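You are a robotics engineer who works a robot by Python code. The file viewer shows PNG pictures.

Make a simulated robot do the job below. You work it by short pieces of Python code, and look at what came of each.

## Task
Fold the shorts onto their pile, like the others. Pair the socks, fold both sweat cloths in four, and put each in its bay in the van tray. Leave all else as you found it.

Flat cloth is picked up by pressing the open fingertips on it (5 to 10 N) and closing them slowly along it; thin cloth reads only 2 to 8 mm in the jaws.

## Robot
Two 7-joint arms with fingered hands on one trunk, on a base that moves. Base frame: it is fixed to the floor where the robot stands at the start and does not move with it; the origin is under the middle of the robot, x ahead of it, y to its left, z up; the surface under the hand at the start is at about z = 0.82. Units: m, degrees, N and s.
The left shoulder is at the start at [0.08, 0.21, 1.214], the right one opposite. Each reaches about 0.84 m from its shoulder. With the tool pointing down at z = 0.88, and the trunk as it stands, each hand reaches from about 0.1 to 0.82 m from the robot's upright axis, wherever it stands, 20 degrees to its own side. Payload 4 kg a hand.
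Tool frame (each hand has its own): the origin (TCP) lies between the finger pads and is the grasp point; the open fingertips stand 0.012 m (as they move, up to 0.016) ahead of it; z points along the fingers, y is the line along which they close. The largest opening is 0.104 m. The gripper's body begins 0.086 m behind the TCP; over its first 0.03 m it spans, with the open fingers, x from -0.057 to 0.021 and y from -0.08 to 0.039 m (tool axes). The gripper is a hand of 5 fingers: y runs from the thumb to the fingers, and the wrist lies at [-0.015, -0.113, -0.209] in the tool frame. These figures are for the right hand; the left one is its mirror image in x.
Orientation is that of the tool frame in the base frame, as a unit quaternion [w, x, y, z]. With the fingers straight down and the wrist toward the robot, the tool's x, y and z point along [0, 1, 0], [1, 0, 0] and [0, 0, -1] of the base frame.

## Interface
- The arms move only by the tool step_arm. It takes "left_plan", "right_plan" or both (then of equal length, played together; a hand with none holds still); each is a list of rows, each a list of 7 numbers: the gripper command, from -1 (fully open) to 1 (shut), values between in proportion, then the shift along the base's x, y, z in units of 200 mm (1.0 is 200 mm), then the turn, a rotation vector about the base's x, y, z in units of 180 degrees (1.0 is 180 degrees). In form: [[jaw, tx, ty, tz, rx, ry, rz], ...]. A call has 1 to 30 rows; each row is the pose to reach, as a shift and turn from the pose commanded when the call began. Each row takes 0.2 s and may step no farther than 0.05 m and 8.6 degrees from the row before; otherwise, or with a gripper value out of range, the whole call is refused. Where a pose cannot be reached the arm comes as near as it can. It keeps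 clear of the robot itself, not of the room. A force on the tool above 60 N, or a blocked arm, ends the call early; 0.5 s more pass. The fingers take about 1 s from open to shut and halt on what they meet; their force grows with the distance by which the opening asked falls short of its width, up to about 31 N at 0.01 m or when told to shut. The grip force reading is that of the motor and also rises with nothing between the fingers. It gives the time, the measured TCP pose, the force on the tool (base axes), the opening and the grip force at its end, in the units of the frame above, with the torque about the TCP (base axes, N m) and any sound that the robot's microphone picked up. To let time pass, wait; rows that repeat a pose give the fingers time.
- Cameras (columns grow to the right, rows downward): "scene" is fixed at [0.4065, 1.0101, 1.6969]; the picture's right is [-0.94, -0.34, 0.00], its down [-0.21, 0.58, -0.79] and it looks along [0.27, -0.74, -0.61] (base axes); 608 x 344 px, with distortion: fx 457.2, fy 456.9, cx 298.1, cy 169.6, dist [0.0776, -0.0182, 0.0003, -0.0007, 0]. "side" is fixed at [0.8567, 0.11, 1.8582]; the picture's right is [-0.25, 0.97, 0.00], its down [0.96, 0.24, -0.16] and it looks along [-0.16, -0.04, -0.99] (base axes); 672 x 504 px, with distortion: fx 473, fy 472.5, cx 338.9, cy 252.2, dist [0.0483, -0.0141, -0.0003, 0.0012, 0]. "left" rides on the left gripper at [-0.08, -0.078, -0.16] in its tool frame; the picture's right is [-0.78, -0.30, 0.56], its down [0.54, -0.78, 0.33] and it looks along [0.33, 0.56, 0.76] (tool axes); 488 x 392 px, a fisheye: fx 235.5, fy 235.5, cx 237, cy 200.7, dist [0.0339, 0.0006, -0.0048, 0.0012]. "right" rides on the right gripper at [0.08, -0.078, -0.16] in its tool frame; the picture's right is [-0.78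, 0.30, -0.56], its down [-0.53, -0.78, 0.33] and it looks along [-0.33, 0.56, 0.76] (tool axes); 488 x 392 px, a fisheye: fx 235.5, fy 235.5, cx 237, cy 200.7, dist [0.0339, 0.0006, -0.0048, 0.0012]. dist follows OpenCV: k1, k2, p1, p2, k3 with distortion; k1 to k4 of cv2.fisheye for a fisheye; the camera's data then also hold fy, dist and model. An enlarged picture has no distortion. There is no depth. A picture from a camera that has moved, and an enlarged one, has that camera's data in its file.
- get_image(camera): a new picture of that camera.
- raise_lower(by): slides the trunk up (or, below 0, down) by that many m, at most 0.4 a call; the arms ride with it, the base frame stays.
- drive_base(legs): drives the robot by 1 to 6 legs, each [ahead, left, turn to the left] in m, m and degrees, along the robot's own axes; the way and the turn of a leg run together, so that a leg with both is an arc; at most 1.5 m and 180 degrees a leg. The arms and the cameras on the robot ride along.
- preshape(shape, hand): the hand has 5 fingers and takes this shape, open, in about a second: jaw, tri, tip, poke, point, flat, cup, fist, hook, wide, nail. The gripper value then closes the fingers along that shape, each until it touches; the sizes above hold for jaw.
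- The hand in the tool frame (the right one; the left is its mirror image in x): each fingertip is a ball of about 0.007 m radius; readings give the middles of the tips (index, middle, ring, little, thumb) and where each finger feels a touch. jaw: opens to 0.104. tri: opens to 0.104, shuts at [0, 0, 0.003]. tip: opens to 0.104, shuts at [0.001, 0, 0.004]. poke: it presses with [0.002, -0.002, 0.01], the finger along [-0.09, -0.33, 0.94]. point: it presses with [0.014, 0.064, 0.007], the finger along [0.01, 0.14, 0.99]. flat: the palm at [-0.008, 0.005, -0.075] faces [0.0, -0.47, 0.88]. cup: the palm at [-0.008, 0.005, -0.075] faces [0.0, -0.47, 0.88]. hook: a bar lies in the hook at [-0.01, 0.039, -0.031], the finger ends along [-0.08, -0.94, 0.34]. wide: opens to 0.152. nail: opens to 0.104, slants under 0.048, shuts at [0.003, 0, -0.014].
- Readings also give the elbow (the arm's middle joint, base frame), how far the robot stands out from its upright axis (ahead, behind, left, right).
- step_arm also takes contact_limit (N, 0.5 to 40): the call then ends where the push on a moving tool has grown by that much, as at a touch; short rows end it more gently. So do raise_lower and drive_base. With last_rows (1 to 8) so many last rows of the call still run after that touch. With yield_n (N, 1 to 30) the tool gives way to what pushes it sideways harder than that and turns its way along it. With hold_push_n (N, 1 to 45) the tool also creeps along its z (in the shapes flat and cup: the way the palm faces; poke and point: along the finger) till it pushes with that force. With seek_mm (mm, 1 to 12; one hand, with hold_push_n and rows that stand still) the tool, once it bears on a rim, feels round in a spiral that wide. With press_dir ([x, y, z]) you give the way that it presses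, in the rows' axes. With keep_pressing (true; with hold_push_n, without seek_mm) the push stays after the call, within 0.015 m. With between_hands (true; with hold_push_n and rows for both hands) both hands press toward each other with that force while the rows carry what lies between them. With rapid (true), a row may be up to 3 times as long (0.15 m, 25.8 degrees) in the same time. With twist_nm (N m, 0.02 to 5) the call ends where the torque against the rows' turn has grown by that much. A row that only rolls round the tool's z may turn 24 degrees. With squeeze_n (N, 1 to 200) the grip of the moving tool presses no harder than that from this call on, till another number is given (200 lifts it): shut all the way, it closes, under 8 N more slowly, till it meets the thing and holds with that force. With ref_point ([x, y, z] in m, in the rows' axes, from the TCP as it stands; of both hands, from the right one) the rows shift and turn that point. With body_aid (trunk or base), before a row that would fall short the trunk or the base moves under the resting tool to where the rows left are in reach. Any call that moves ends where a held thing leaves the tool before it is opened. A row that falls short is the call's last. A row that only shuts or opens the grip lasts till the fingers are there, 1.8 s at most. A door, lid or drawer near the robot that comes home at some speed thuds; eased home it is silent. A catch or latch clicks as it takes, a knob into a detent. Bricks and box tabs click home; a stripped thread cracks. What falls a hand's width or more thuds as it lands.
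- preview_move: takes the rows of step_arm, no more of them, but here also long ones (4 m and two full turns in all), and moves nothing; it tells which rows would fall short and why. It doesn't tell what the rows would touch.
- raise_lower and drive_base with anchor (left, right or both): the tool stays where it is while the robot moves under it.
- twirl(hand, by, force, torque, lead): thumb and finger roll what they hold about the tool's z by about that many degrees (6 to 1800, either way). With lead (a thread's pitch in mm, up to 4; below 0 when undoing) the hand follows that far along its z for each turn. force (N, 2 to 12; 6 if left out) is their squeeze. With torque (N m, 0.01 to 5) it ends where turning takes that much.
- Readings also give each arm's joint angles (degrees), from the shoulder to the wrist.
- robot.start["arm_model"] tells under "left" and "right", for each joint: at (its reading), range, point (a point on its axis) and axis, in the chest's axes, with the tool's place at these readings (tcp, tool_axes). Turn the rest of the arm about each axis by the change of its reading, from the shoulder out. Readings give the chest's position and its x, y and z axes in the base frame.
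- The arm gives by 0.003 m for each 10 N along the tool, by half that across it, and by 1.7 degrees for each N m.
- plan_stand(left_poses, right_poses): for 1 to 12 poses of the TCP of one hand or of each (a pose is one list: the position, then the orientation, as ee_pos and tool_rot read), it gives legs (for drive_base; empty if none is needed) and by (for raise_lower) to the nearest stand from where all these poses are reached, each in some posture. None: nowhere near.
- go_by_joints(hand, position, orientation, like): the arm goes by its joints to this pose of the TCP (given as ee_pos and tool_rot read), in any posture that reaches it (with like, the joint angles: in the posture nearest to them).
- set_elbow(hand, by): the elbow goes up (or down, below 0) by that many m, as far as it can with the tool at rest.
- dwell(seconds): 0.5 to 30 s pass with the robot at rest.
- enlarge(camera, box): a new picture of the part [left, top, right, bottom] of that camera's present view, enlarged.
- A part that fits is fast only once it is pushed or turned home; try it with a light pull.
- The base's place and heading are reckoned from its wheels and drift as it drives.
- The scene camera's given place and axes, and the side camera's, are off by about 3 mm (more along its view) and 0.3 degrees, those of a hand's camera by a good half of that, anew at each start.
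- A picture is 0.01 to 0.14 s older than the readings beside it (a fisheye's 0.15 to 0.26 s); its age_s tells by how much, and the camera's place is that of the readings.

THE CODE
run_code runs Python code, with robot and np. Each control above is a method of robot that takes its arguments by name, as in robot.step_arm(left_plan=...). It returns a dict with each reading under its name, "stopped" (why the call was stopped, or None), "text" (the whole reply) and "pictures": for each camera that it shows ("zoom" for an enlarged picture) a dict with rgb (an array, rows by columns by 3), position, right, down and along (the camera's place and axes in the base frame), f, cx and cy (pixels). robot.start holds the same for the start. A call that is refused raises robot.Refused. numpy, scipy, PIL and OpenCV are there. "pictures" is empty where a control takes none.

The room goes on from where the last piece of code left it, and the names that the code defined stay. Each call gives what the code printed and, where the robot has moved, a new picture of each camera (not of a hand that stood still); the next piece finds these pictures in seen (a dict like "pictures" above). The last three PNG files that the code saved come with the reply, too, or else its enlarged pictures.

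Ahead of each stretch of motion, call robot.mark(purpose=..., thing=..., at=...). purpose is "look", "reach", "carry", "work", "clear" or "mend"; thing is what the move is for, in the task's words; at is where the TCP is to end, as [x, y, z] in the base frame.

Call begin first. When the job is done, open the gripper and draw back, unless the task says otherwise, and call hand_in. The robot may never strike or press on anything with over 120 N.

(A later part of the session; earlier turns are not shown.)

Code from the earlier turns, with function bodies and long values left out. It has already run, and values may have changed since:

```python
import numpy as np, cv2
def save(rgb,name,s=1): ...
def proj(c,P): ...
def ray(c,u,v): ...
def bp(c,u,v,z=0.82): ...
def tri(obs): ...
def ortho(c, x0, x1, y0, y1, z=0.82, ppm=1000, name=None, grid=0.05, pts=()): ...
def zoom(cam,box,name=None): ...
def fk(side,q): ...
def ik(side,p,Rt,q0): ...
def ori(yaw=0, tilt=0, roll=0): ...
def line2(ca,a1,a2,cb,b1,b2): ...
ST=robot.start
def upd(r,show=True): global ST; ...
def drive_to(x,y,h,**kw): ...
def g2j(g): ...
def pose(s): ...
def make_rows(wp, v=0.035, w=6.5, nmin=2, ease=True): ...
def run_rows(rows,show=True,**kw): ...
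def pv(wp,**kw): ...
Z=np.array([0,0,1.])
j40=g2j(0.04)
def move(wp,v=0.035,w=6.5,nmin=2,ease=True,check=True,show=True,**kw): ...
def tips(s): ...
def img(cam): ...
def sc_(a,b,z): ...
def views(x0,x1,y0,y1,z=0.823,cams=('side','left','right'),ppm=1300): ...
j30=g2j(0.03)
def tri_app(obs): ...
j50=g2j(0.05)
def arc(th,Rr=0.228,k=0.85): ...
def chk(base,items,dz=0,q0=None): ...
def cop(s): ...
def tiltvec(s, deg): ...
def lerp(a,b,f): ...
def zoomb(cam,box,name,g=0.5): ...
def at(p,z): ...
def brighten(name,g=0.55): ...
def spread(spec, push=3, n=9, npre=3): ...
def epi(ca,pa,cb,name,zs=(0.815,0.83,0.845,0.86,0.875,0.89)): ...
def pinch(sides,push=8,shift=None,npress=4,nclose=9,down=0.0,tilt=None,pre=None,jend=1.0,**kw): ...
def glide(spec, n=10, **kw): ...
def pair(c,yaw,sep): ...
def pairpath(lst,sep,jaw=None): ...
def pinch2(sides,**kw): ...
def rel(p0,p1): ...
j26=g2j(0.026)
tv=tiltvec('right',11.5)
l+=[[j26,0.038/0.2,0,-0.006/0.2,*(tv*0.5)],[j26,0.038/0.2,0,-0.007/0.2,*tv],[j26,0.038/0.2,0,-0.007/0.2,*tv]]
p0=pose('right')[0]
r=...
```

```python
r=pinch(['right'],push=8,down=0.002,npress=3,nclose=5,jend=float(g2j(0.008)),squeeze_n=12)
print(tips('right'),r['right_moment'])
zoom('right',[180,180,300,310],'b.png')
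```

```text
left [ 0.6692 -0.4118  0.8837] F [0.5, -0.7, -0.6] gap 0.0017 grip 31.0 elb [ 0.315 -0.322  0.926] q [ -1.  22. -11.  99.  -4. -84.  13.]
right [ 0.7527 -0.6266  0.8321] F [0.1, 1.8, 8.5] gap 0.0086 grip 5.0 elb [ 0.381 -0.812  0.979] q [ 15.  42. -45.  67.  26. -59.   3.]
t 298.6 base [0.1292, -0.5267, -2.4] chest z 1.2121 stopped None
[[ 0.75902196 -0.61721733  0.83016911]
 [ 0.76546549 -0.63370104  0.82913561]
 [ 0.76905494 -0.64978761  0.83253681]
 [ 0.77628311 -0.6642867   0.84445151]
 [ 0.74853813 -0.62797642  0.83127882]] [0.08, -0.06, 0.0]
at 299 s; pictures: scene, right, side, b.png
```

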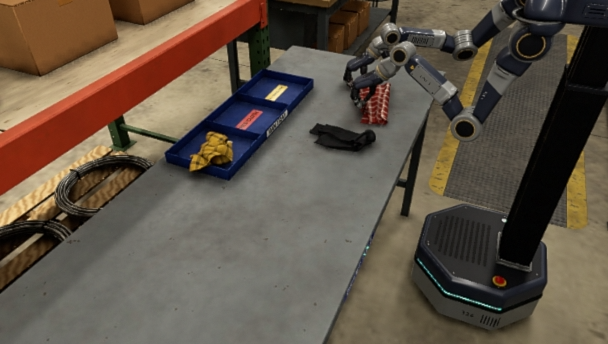

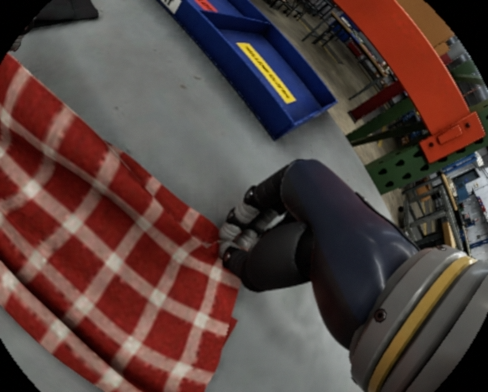

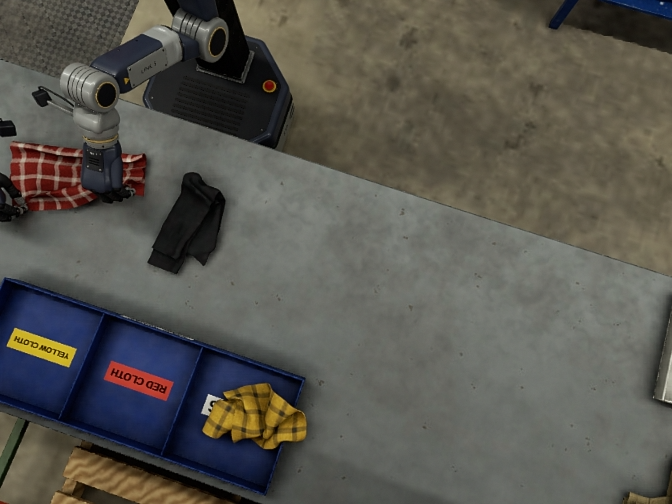

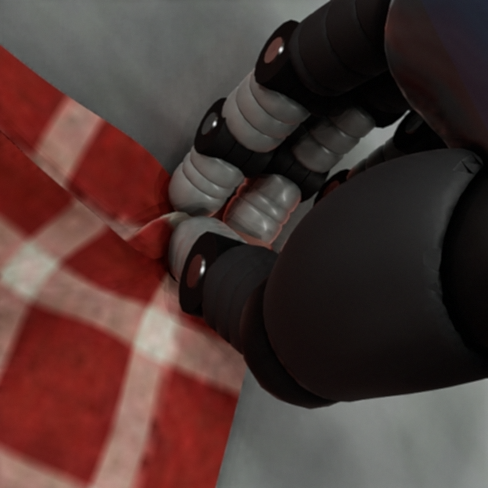

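```python
l=[[0.93,0,0,0,0,0,0],[1.0,0,0,0,0,0,0],[1.0,0,0,0,0,0,0]]
r=run_rows({'right_plan':l},hold_push_n=8,squeeze_n=12)
print(tips('right'))
robot.mark(purpose='work',thing='red sweat cloth',at=[0.73,-0.635,0.868])
if not r['stopped']:
    r=move({'right':[([0.749,-0.628,0.846],ori(19,1),None),([0.73,-0.634,0.87],ori(12,1),None)]},v=0.008)
print(tips('right'))
zoom('right',[150,150,310,330],'b.png')
```

```text
left [ 0.6692 -0.4119  0.8837] F [-0.5, -0.8, 0.2] gap 0.0017 grip 31.1 elb [ 0.315 -0.322  0.926] q [ -1.  22. -11.  99.  -4. -84.  13.]
right [ 0.7528 -0.6268  0.8324] F [-0.8, 1.0, 8.7] gap 0.0062 grip 11.6 elb [ 0.381 -0.812  0.979] q [ 15.  42. -45.  67.  26. -60.   3.]
t 299.5 base [0.1293, -0.5267, -2.4] chest z 1.2121 stopped None
[[ 0.759148   -0.61743487  0.8304694 ]
 [ 0.76390333 -0.63413207  0.82959166]
 [ 0.76811578 -0.65083011  0.83260176]
 [ 0.77448417 -0.66459084  0.84440413]
 [ 0.74844751 -0.62844755  0.83067043]]
left [ 0.6696 -0.4119  0.8835] F [-0.2, -0.1, 0.3] gap 0.0017 grip 31.1 elb [ 0.315 -0.322  0.926] q [ -1.  22. -11.  99.  -4. -84.  13.]
right [ 0.7285 -0.6354  0.8653] F [0.7, 0.9, 0.8] gap 0.0058 grip 11.5 elb [ 0.369 -0.811  0.968] q [ 16.  40. -44.  78.  18. -70.  15.]
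t 301.4 base [0.1293, -0.5267, -2.4] chest z 1.2121 stopped None
[[ 0.7361487  -0.62710655  0.86319142]
 [ 0.73868177 -0.64415081  0.86222349]
 [ 0.74001451 -0.66146672  0.86534646]
 [ 0.74446861 -0.67599701  0.87710409]
 [ 0.72516282 -0.63652314  0.86507246]]
at 301 s; pictures: scene, right, side, b.png
```

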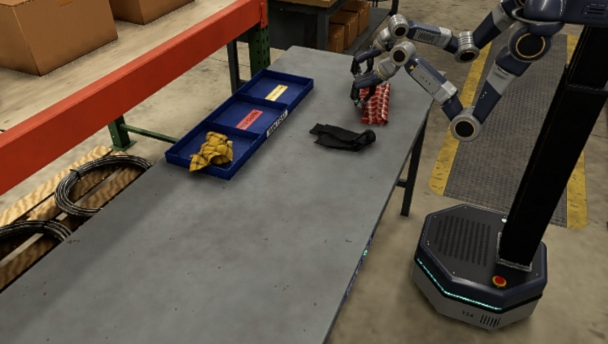

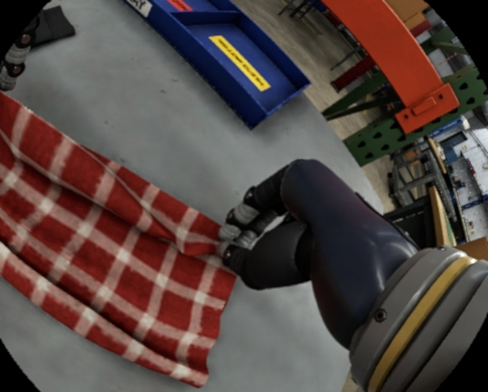

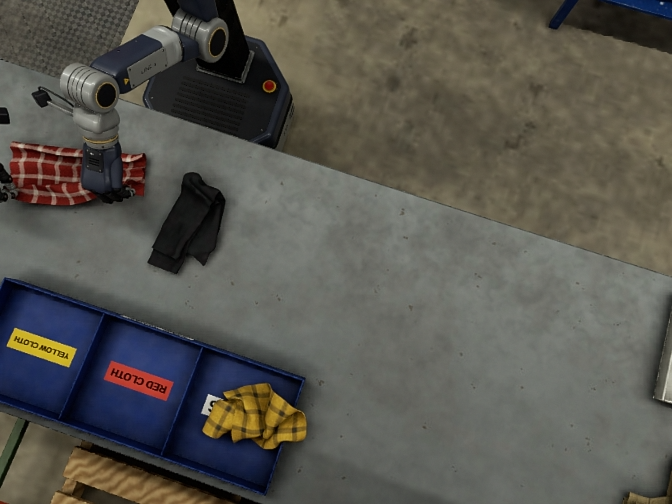

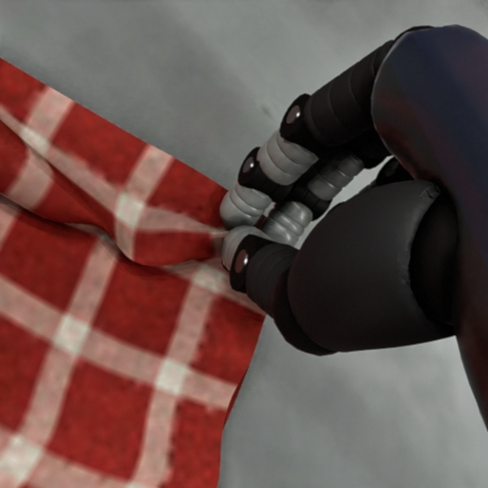

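```python
robot.mark(purpose='work',thing='red sweat cloth',at=[0.603,-0.41,0.955])
a,b=pair([0.61,-0.528,0.955],3,0.236)
r=move({'left':[([0.65,-0.411,0.922],ori(0,4),None),(a,ori(3,8),None)],'right':[([0.685,-0.641,0.915],ori(7,4),None),(b,ori(3,8),None)]},v=0.018)
views(0.48,0.88,-0.75,-0.33,0.821,['side'],2000)
zoom('scene',[330,50,420,135],'c.png')
```

```text
left [ 0.6054 -0.4122  0.958 ] F [0.9, 0.1, 0.0] gap 0.0014 grip 31.3 elb [ 0.285 -0.325  0.92 ] q [ -4.  16. -14. 121. -13. -94.  18.]
right [ 0.6166 -0.644   0.9553] F [0.4, 0.1, -0.4] gap 0.0058 grip 12.1 elb [ 0.31  -0.805  0.936] q [ 22.  27. -48. 115.   3. -91.  26.]
t 303.9 base [0.1293, -0.5267, -2.4] chest z 1.2118 stopped None
at 304 s; pictures: scene, right, left, side, o1.png, c.png
```

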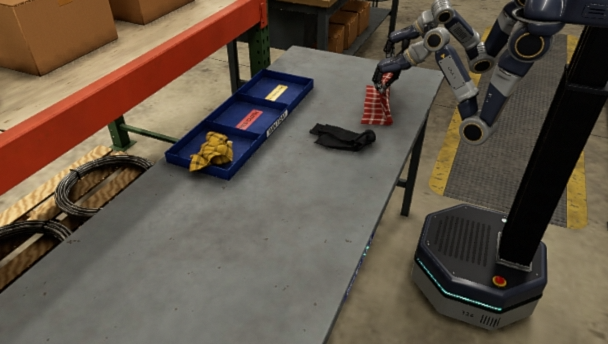

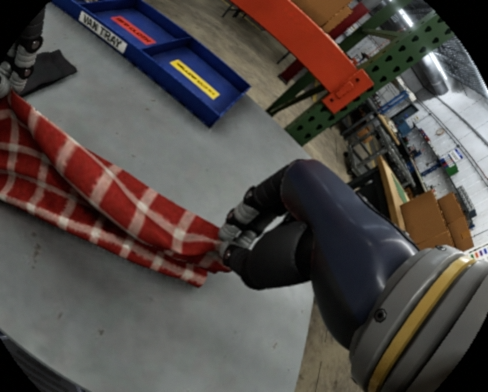

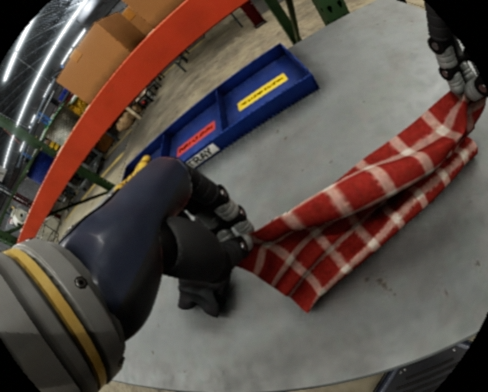

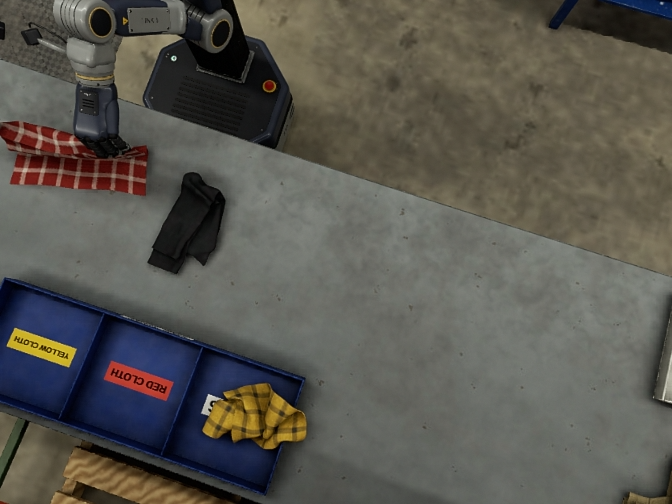

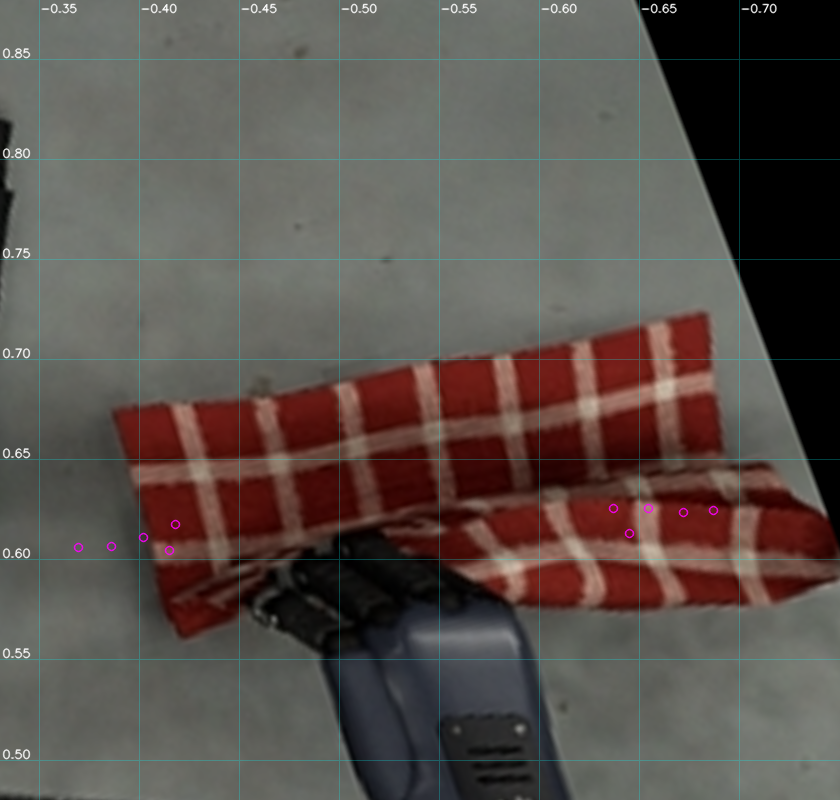

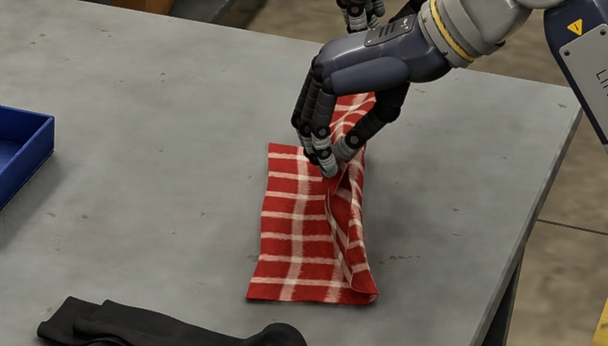

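```python
E=np.array([0.690,-0.524,0]);nn=np.array([np.cos(np.radians(8.6)),np.sin(np.radians(8.6)),0])
P=lambda s,z:E+nn*s+Z*z
robot.mark(purpose='work',thing='red sweat cloth',at=[0.635,-0.413,0.845])
r=move(pairpath([(P(-0.135,0.945),7,15),(P(-0.162,0.918),8.6,20)],0.237),v=0.014)
zoom('scene',[340,60,430,140],'a.png')
r=move(pairpath([(P(-0.125,0.915),8.6,16),(P(-0.08,0.895),8.6,10),(P(-0.05,0.868),8.6,6),(P(-0.038,0.846),8.6,3)],0.237),v=0.014)
views(0.48,0.80,-0.75,-0.33,0.823,['side'],2000)
zoom('scene',[345,75,415,140],'c.png')
```

```text
left [ 0.5109 -0.4306  0.9162] F [0.4, -0.3, 0.8] gap 0.0014 grip 31.4 elb [ 0.125 -0.28   0.932] q [-16. -17. -24. 131. -47. -72.  44.]
right [ 0.5453 -0.6674  0.919 ] F [0.4, 0.6, -0.3] gap 0.0058 grip 11.9 elb [ 0.105 -0.674  0.935] q [ 39. -20. -43. 130.  -0. -58. -16.]
t 306.8 base [0.1293, -0.5267, -2.4] chest z 1.2122 stopped None
left [ 0.6335 -0.4116  0.8444] F [0.7, 0.3, 0.5] gap 0.0014 grip 31.0 elb [ 0.256 -0.318  0.915] q [ -4.  10. -13. 103. -17. -77.  28.]
right [ 0.6708 -0.6463  0.8432] F [0.3, 0.1, 0.2] gap 0.0058 grip 12.2 elb [ 0.299 -0.818  0.939] q [ 26.  27. -52.  92.  10. -70.  19.]
t 310.0 base [0.1293, -0.5267, -2.4] chest z 1.2111 stopped None
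at 310 s; pictures: scene, right, left, side, a.png, o1.png, c.png
```

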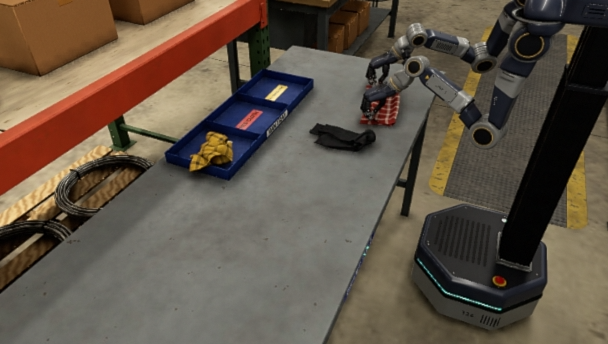

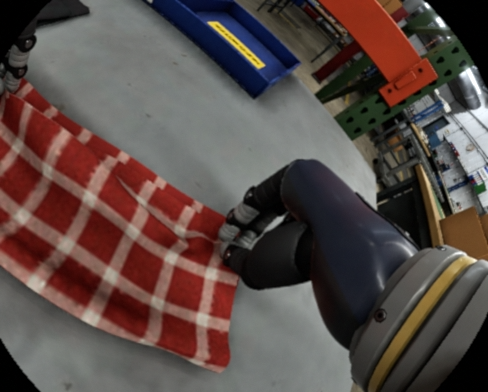

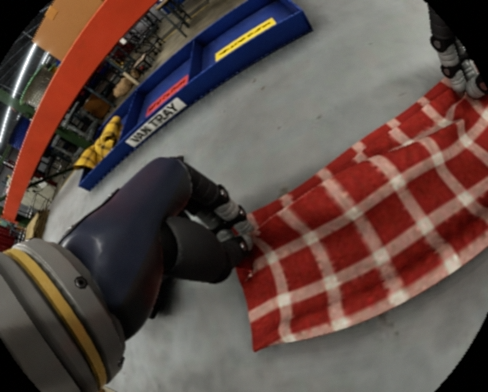

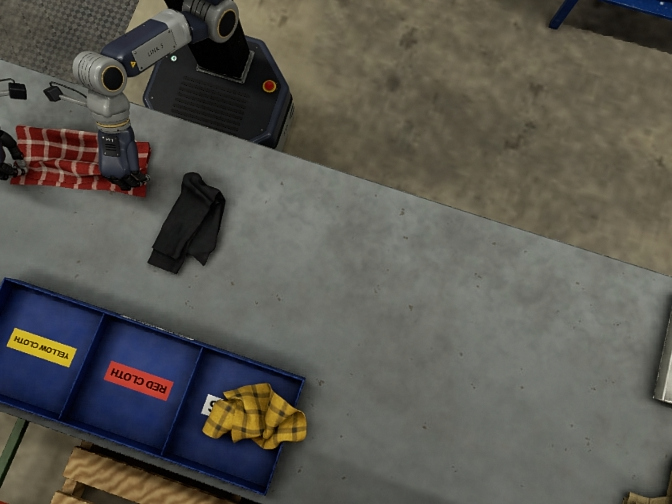

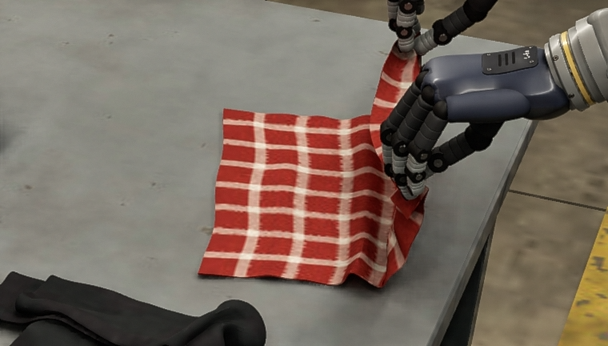

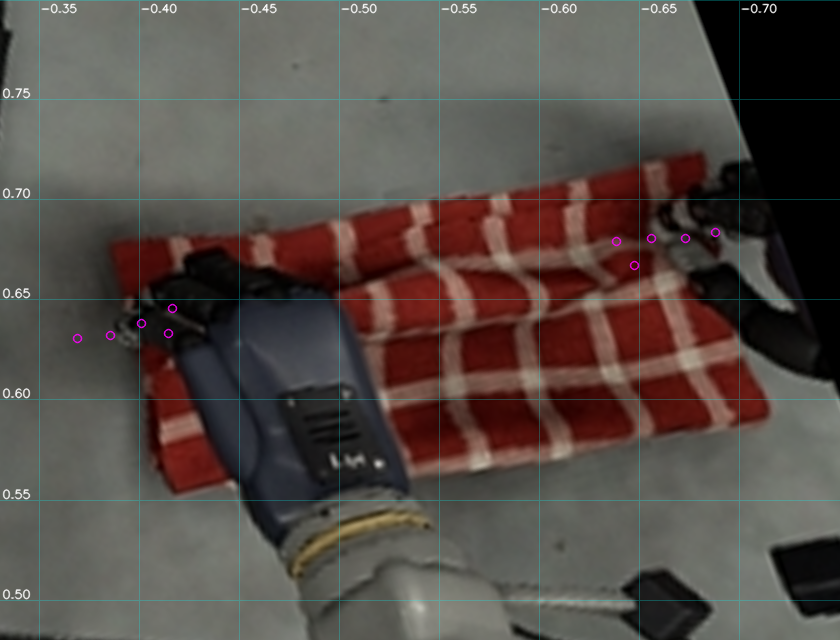

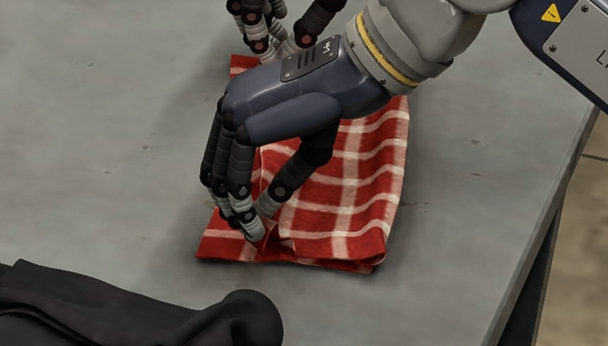

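```python
robot.mark(purpose='clear',thing='red sweat cloth',at=[0.645,-0.41,0.89])
r=move(pairpath([(P(-0.032,0.838),8.6,2,1.0),(P(-0.028,0.838),8.6,1,g2j(0.012)),(P(-0.024,0.842),8.6,1,j30),(P(-0.024,0.865),8.6,3,j40),(P(-0.03,0.90),8.6,5,j50)],0.237),v=0.012,nmin=2)
views(0.48,0.80,-0.75,-0.33,0.823,['side','left'],2000)
zoom('scene',[345,75,415,140],'c.png')
```

```text
left [ 0.6436 -0.4114  0.9006] F [-0.5, 0.0, -0.2] gap 0.0484 grip 0.0 elb [ 0.294 -0.327  0.92 ] q [ -5.  18. -13. 107. -16. -87.  25.]
right [ 0.6786 -0.6447  0.9009] F [-0.5, -1.1, -0.1] gap 0.0487 grip 0.0 elb [ 0.333 -0.818  0.953] q [ 24.  33. -49.  96.  12. -77.  20.]
t 312.3 base [0.1293, -0.5267, -2.4] chest z 1.2111 stopped None
at 312 s; pictures: scene, right, left, side, o1.png, o2.png, c.png
```

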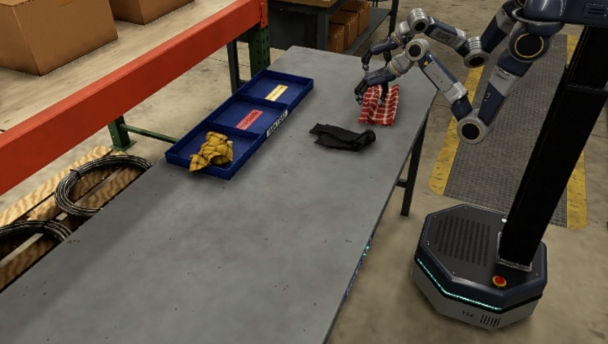

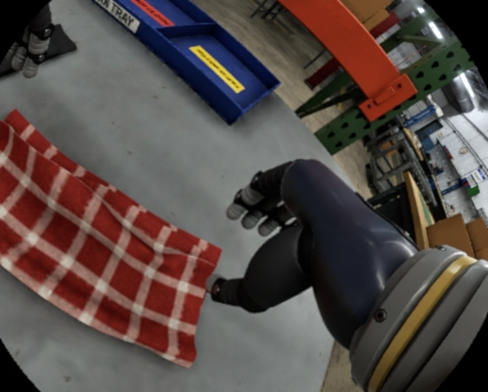

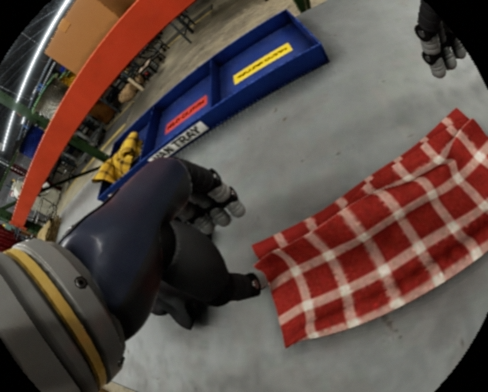

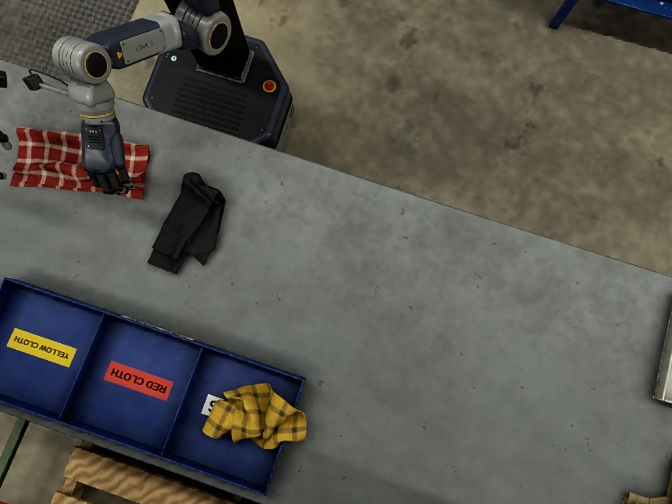

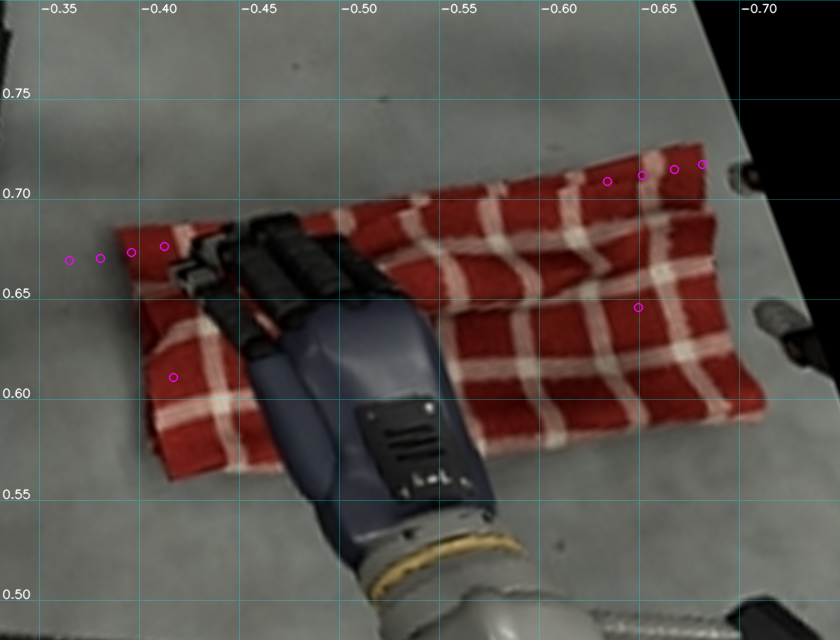

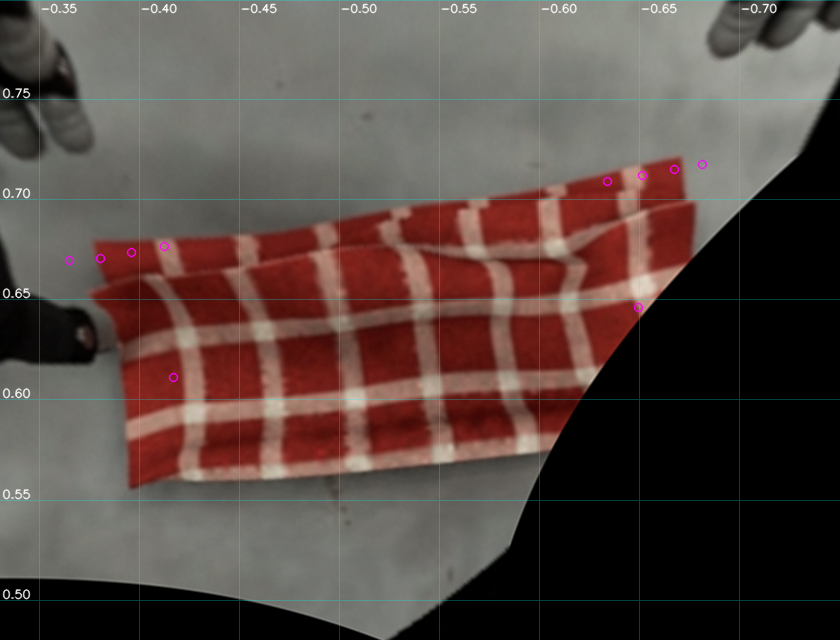

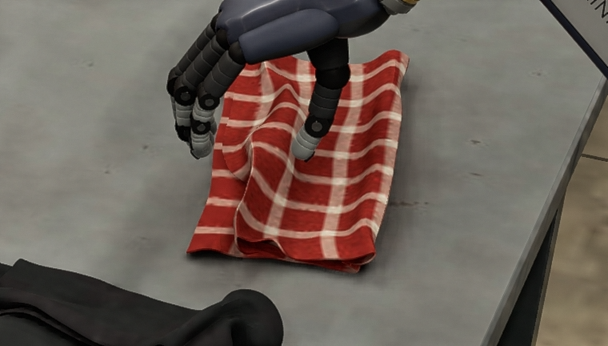

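```python
zoom('scene',[356,100,400,132],'a.png');zoomb('left',[235,200,345,350],'b.png');zoomb('right',[110,210,240,375],'c.png')
```

```text
at 312 s; pictures: a.png, b.png, c.png
```

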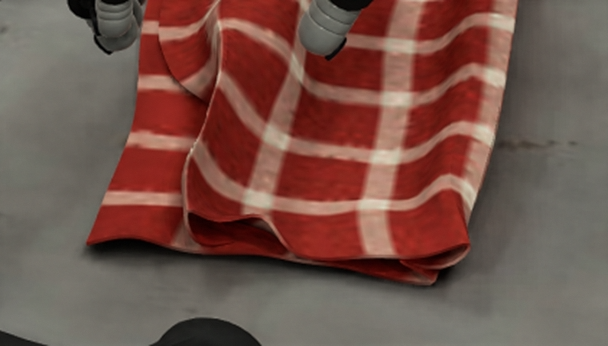

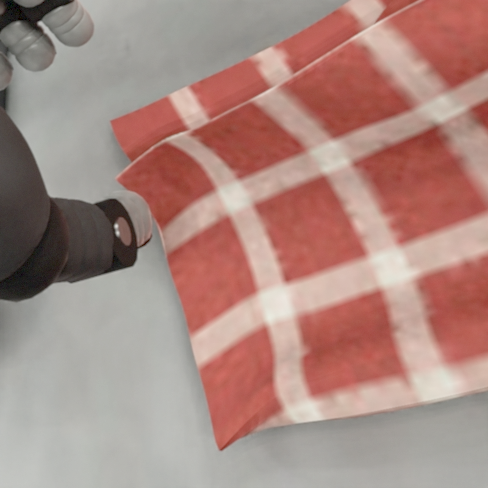

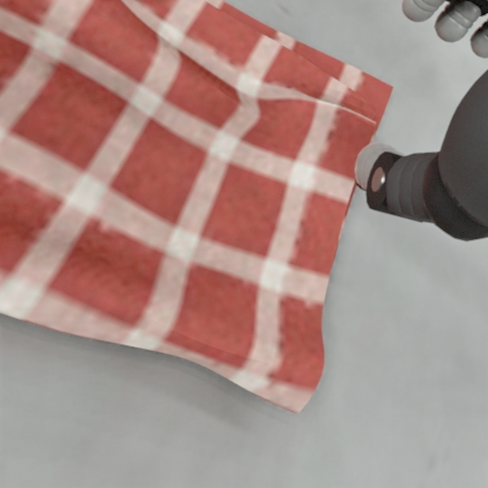

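```python
robot.mark(purpose='reach',thing='red sweat cloth',at=[0.624,-0.568,0.843])
wp={'left':[([0.635,-0.47,0.905],ori(-30,4),j40),([0.626,-0.55,0.885],ori(-70,2),j40),([0.623,-0.568,0.848],ori(-81,1),j40)],
    'right':[([0.66,-0.74,0.94],ori(5,8),j50),([0.62,-0.81,0.97],ori(2,10),j50),([0.60,-0.83,0.98],ori(0,10),j50)]}
r=move(wp,v=0.03,w=7.5)
print(tips('left'))
views(0.50,0.76,-0.73,-0.36,0.826,['side','left'],2400)
```

```text
left [ 0.6225 -0.5682  0.8485] F [0.4, -0.4, -0.4] gap 0.0414 grip 0.0 elb [ 0.366 -0.327  0.946] q [ -3.  32. -19.  77.  42. -85. -53.]
right [ 0.5997 -0.8305  0.9806] F [0.1, 0.4, -0.2] gap 0.0489 grip 0.1 elb [ 0.255 -0.846  0.934] q [ 55.  26. -40. 119.  26. -89.  -1.]
t 315.7 base [0.1293, -0.5267, -2.4] chest z 1.2128 stopped None
[[ 0.62160645 -0.59536703  0.84474715]
 [ 0.63711489 -0.59291858  0.84501768]
 [ 0.65329069 -0.59208744  0.84942934]
 [ 0.66930646 -0.59078898  0.86163176]
 [ 0.61825016 -0.54060012  0.84503079]]
at 316 s; pictures: scene, right, left, side, o1.png, o2.png
```

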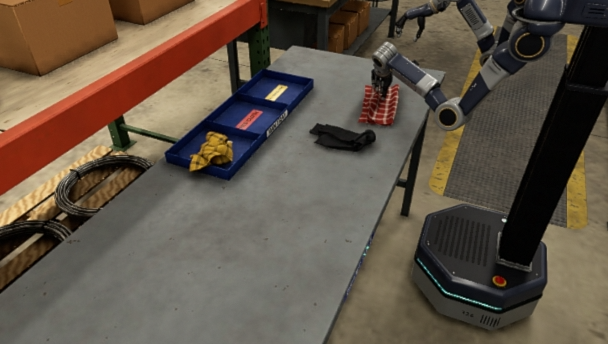

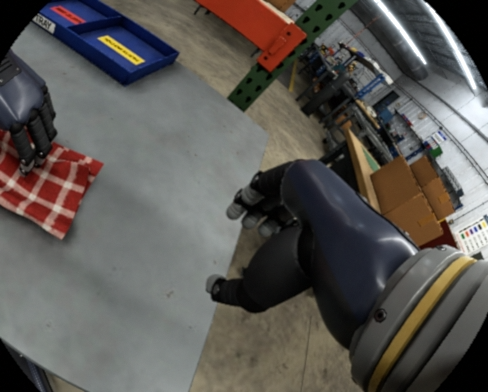

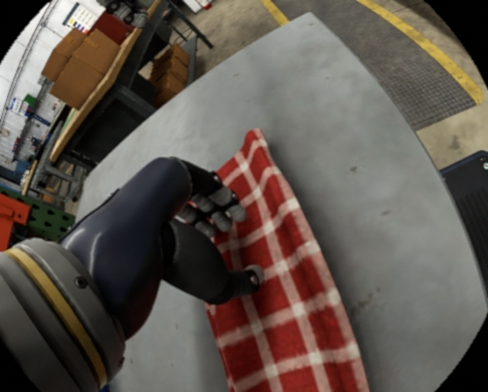

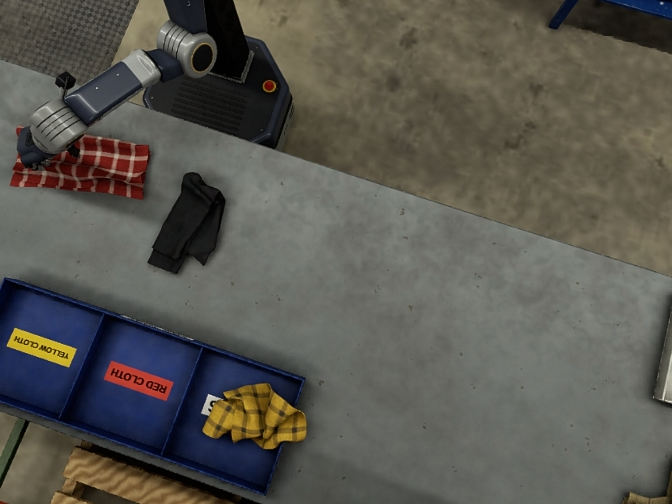

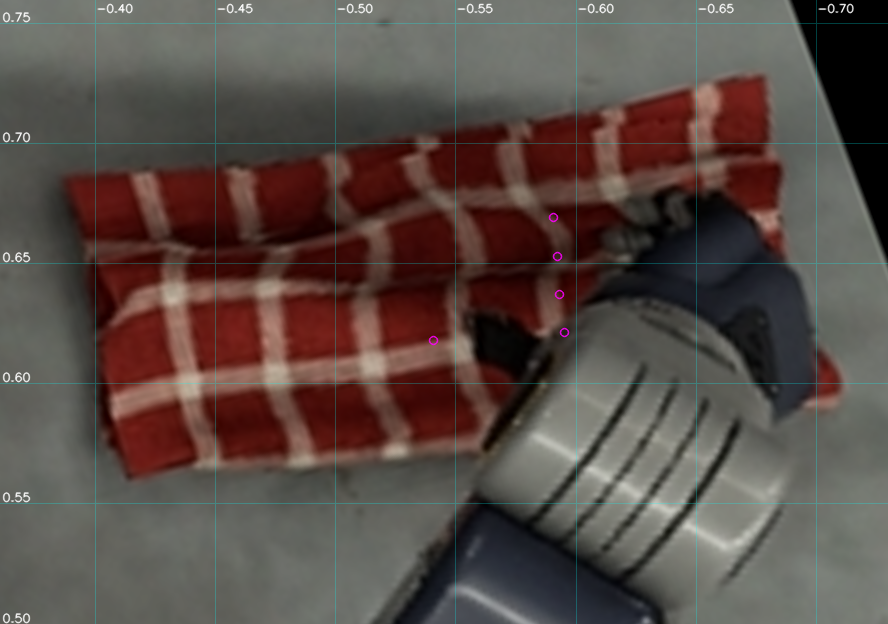

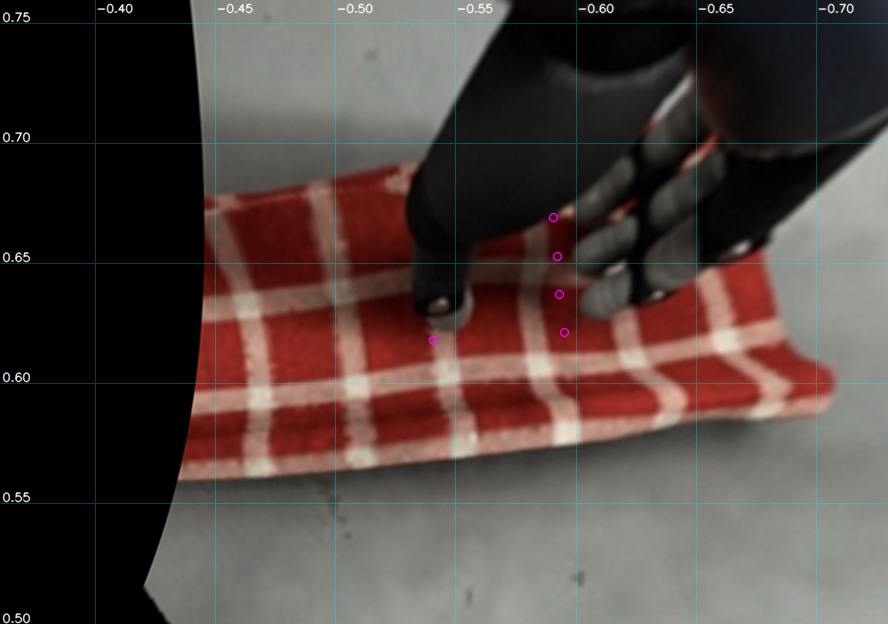

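```python
robot.mark(purpose='work',thing='red sweat cloth',at=[0.623,-0.570,0.835])
r=pinch(['left'],push=9,down=0.009,npress=5,nclose=7,jend=float(g2j(0.012)),squeeze_n=15,pre={'left':[0.001,-0.002,0]})
print(tips('left'),r['left_moment'])
views(0.50,0.76,-0.73,-0.36,0.826,['side','right'],2400)
zoom('left',[180,150,330,320],'b.png')
```

```text
left [ 0.6243 -0.5732  0.8309] F [0.1, -1.2, 9.1] gap 0.0131 grip 6.7 elb [ 0.357 -0.329  0.946] q [ -4.  32. -19.  74.  42. -82. -55.]
right [ 0.5998 -0.831   0.9807] F [1.0, -1.0, 0.5] gap 0.0489 grip 0.1 elb [ 0.257 -0.848  0.935] q [ 55.  26. -40. 118.  26. -89.  -1.]
t 319.4 base [0.1293, -0.5267, -2.4] chest z 1.2116 stopped None
[[ 0.62024399 -0.58397059  0.82802194]
 [ 0.63699087 -0.58230562  0.82824492]
 [ 0.65199807 -0.57861354  0.83079691]
 [ 0.66826422 -0.57643341  0.84300752]
 [ 0.62231872 -0.56776312  0.83021818]] [-0.1, 0.02, -0.01]
at 319 s; pictures: scene, left, side, o1.png, o2.png, b.png
```

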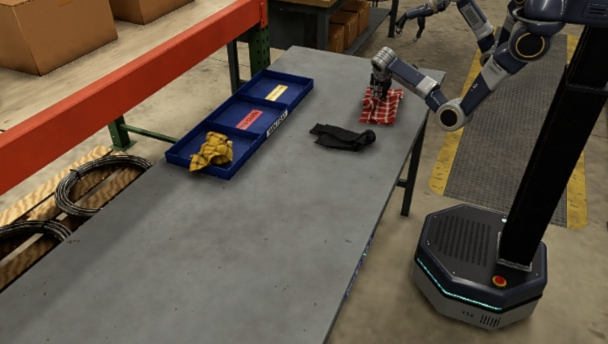

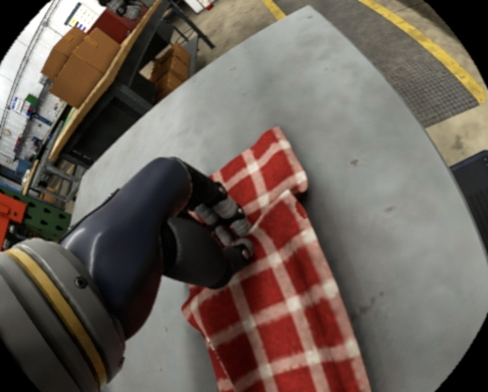

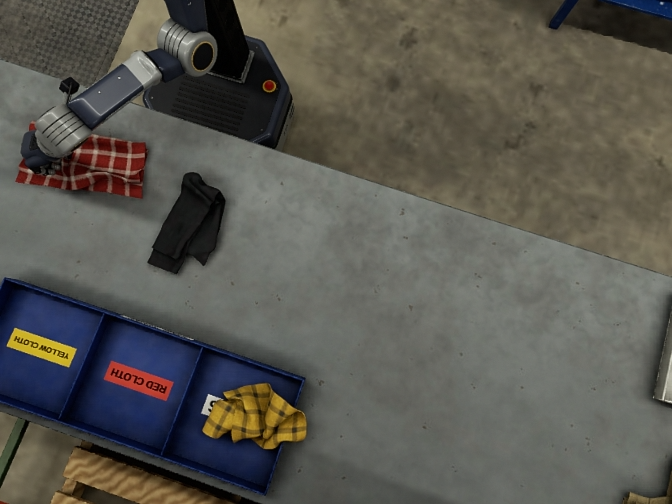

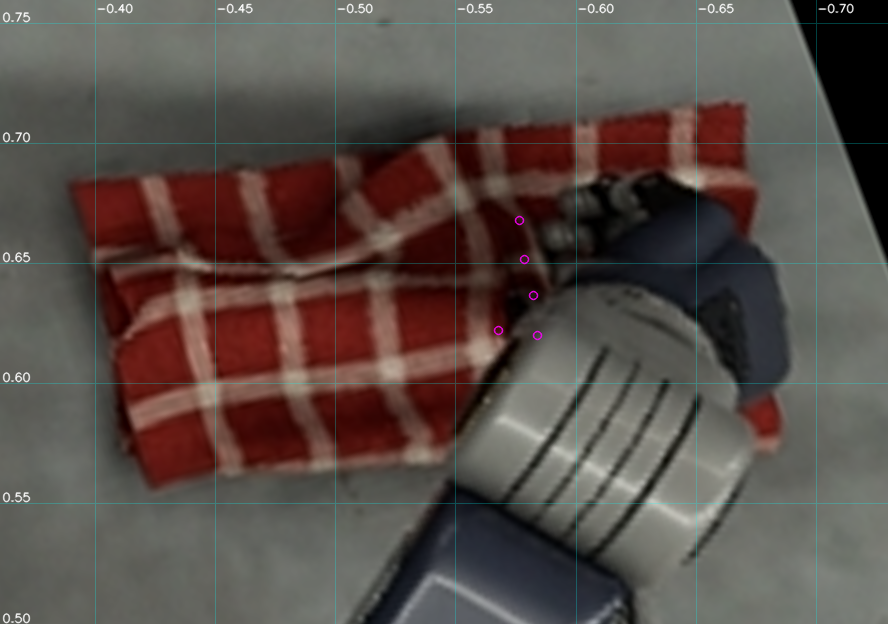

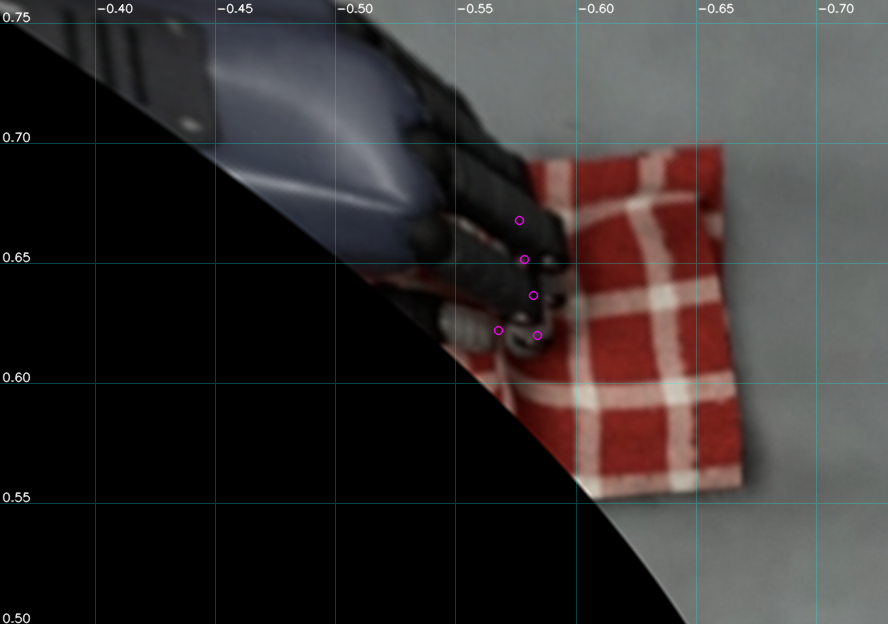

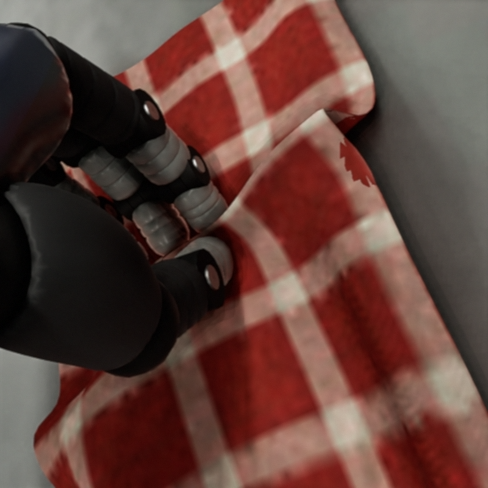

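```python
l=[[0.88,0,0,0,0,0,0],[1.0,0,0,0,0,0,0],[1.0,0,0,0,0,0,0]]
r=run_rows({'left_plan':l},hold_push_n=9,squeeze_n=15)
print(tips('left'))
robot.mark(purpose='carry',thing='red sweat cloth',at=[0.65,-0.50,1.035])
if not r['stopped']:
    r=move({'left':[([0.624,-0.568,0.865],ori(-81,1),None),([0.622,-0.535,0.95],ori(-78,3),None),([0.63,-0.505,1.02],ori(-62,7),None),([0.65,-0.49,1.04],ori(-45,10),None)]},v=0.022)
zoom('scene',[325,20,435,135],'a.png')
```

```text
left [ 0.624  -0.5734  0.8313] F [0.5, -0.7, 10.6] gap 0.0093 grip 14.6 elb [ 0.36  -0.33   0.944] q [ -4.  32. -19.  74.  42. -82. -55.]
right [ 0.5996 -0.831   0.9807] F [-0.1, 0.2, -0.4] gap 0.0489 grip 0.1 elb [ 0.257 -0.848  0.935] q [ 55.  26. -40. 118.  26. -89.  -1.]
t 320.3 base [0.1292, -0.5267, -2.4] chest z 1.2116 stopped None
[[ 0.62088043 -0.58432813  0.82833112]
 [ 0.63645294 -0.58101241  0.82899664]
 [ 0.65301728 -0.57693125  0.82964234]
 [ 0.66661862 -0.57581316  0.84407576]
 [ 0.62197036 -0.56829718  0.82992821]]
left [ 0.651  -0.4881  1.0357] F [-0.1, 0.9, -0.7] gap 0.0086 grip 14.8 elb [ 0.401 -0.319  0.971] q [   2.   41.  -10.  104.   31. -100.  -16.]
right [ 0.6001 -0.8308  0.9805] F [-0.2, -0.2, -0.7] gap 0.0489 grip 0.0 elb [ 0.257 -0.848  0.935] q [ 55.  26. -40. 119.  26. -89.  -1.]
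t 323.5 base [0.1293, -0.5267, -2.4] chest z 1.2121 stopped None
at 324 s; pictures: scene, left, side, a.png
```

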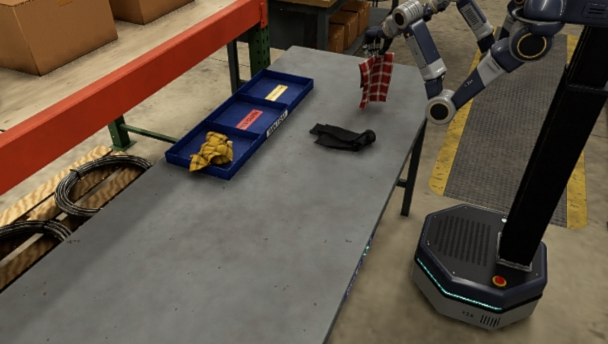

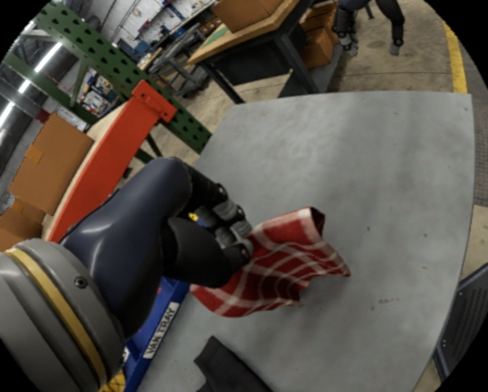

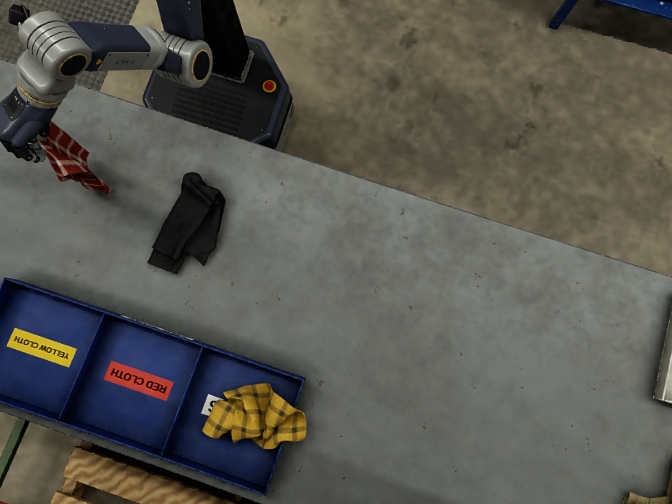

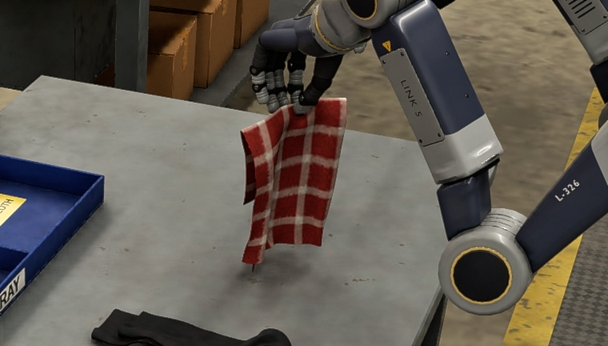

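```python
c1=zoom('scene',[352,45,402,115],'a.png');c2=zoom('side',[20,110,130,205],'b.png');c3=zoomb('right',[20,0,200,190],'c.png')
```

```text
at 327 s; pictures: a.png, b.png, c.png
```

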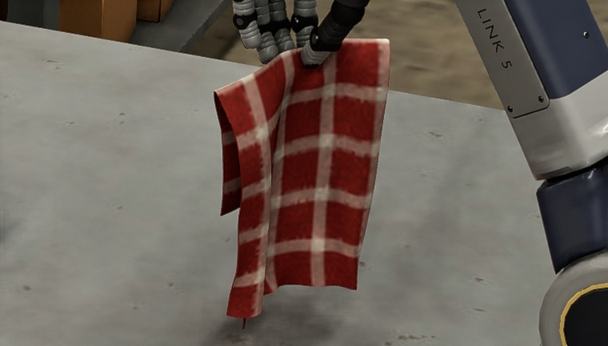

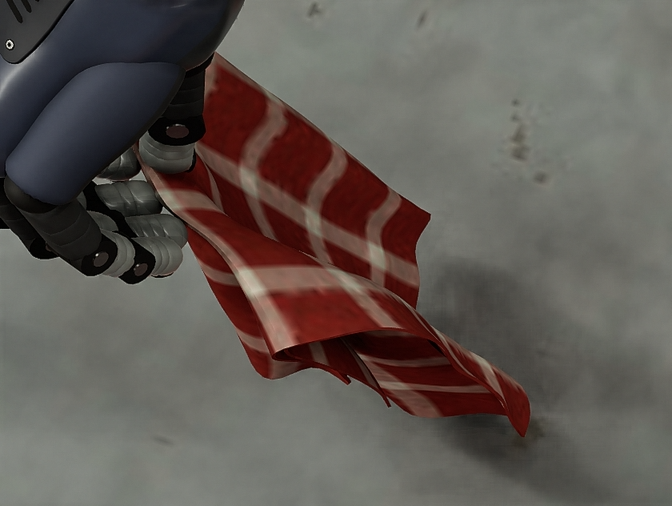

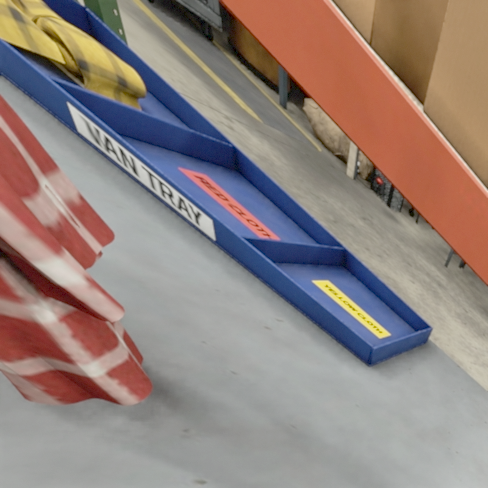

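```python
robot.mark(purpose='carry',thing='red sweat cloth',at=[1.06,-0.275,1.075])
r=move({'left':[([0.71,-0.44,1.068],ori(-25,12),None),([0.776,-0.384,1.078],ori(-2.4,12),None)]},v=0.028)
r=drive_to(0.41,-0.40,-4.0)
print(r['stopped'],ST['robot x, y, heading'],pose('left')[0],pose('right')[0])
c1=zoom('scene',[190,0,360,150],'a.png');c2=zoom('side',[0,280,260,475],'b.png')
```

```text
left [ 0.7761 -0.3816  1.0782] F [0.4, -0.2, -0.9] gap 0.0085 grip 15.4 elb [ 0.451 -0.314  1.017] q [  3.  54.  -9.  88.   3. -92.   7.]
right [ 0.6001 -0.8307  0.9805] F [0.4, -0.4, 0.1] gap 0.0489 grip 0.2 elb [ 0.254 -0.848  0.934] q [ 55.  26. -40. 119.  26. -89.  -1.]
t 328.7 base [0.1293, -0.5267, -2.4] chest z 1.2121 stopped None
left [ 1.0572 -0.2727  1.0784] F [0.0, 0.5, 0.9] gap 0.0085 grip 14.9 elb [ 0.735 -0.198  1.019] q [  3.  54.  -9.  88.   3. -92.   7.]
right [ 0.8693 -0.7164  0.9819] F [0.5, 0.0, -0.8] gap 0.0489 grip 0.0 elb [ 0.526 -0.725  0.936] q [ 55.  26. -40. 119.  26. -89.  -1.]
t 331.5 base [0.4072, -0.4027, -4.0] chest z 1.2113 stopped None
None [0.4072, -0.4027, -4.0] [ 1.0572 -0.2727  1.0784] [ 0.8693 -0.7164  0.9819]
at 332 s; pictures: scene, right, left, side, a.png, b.png
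```

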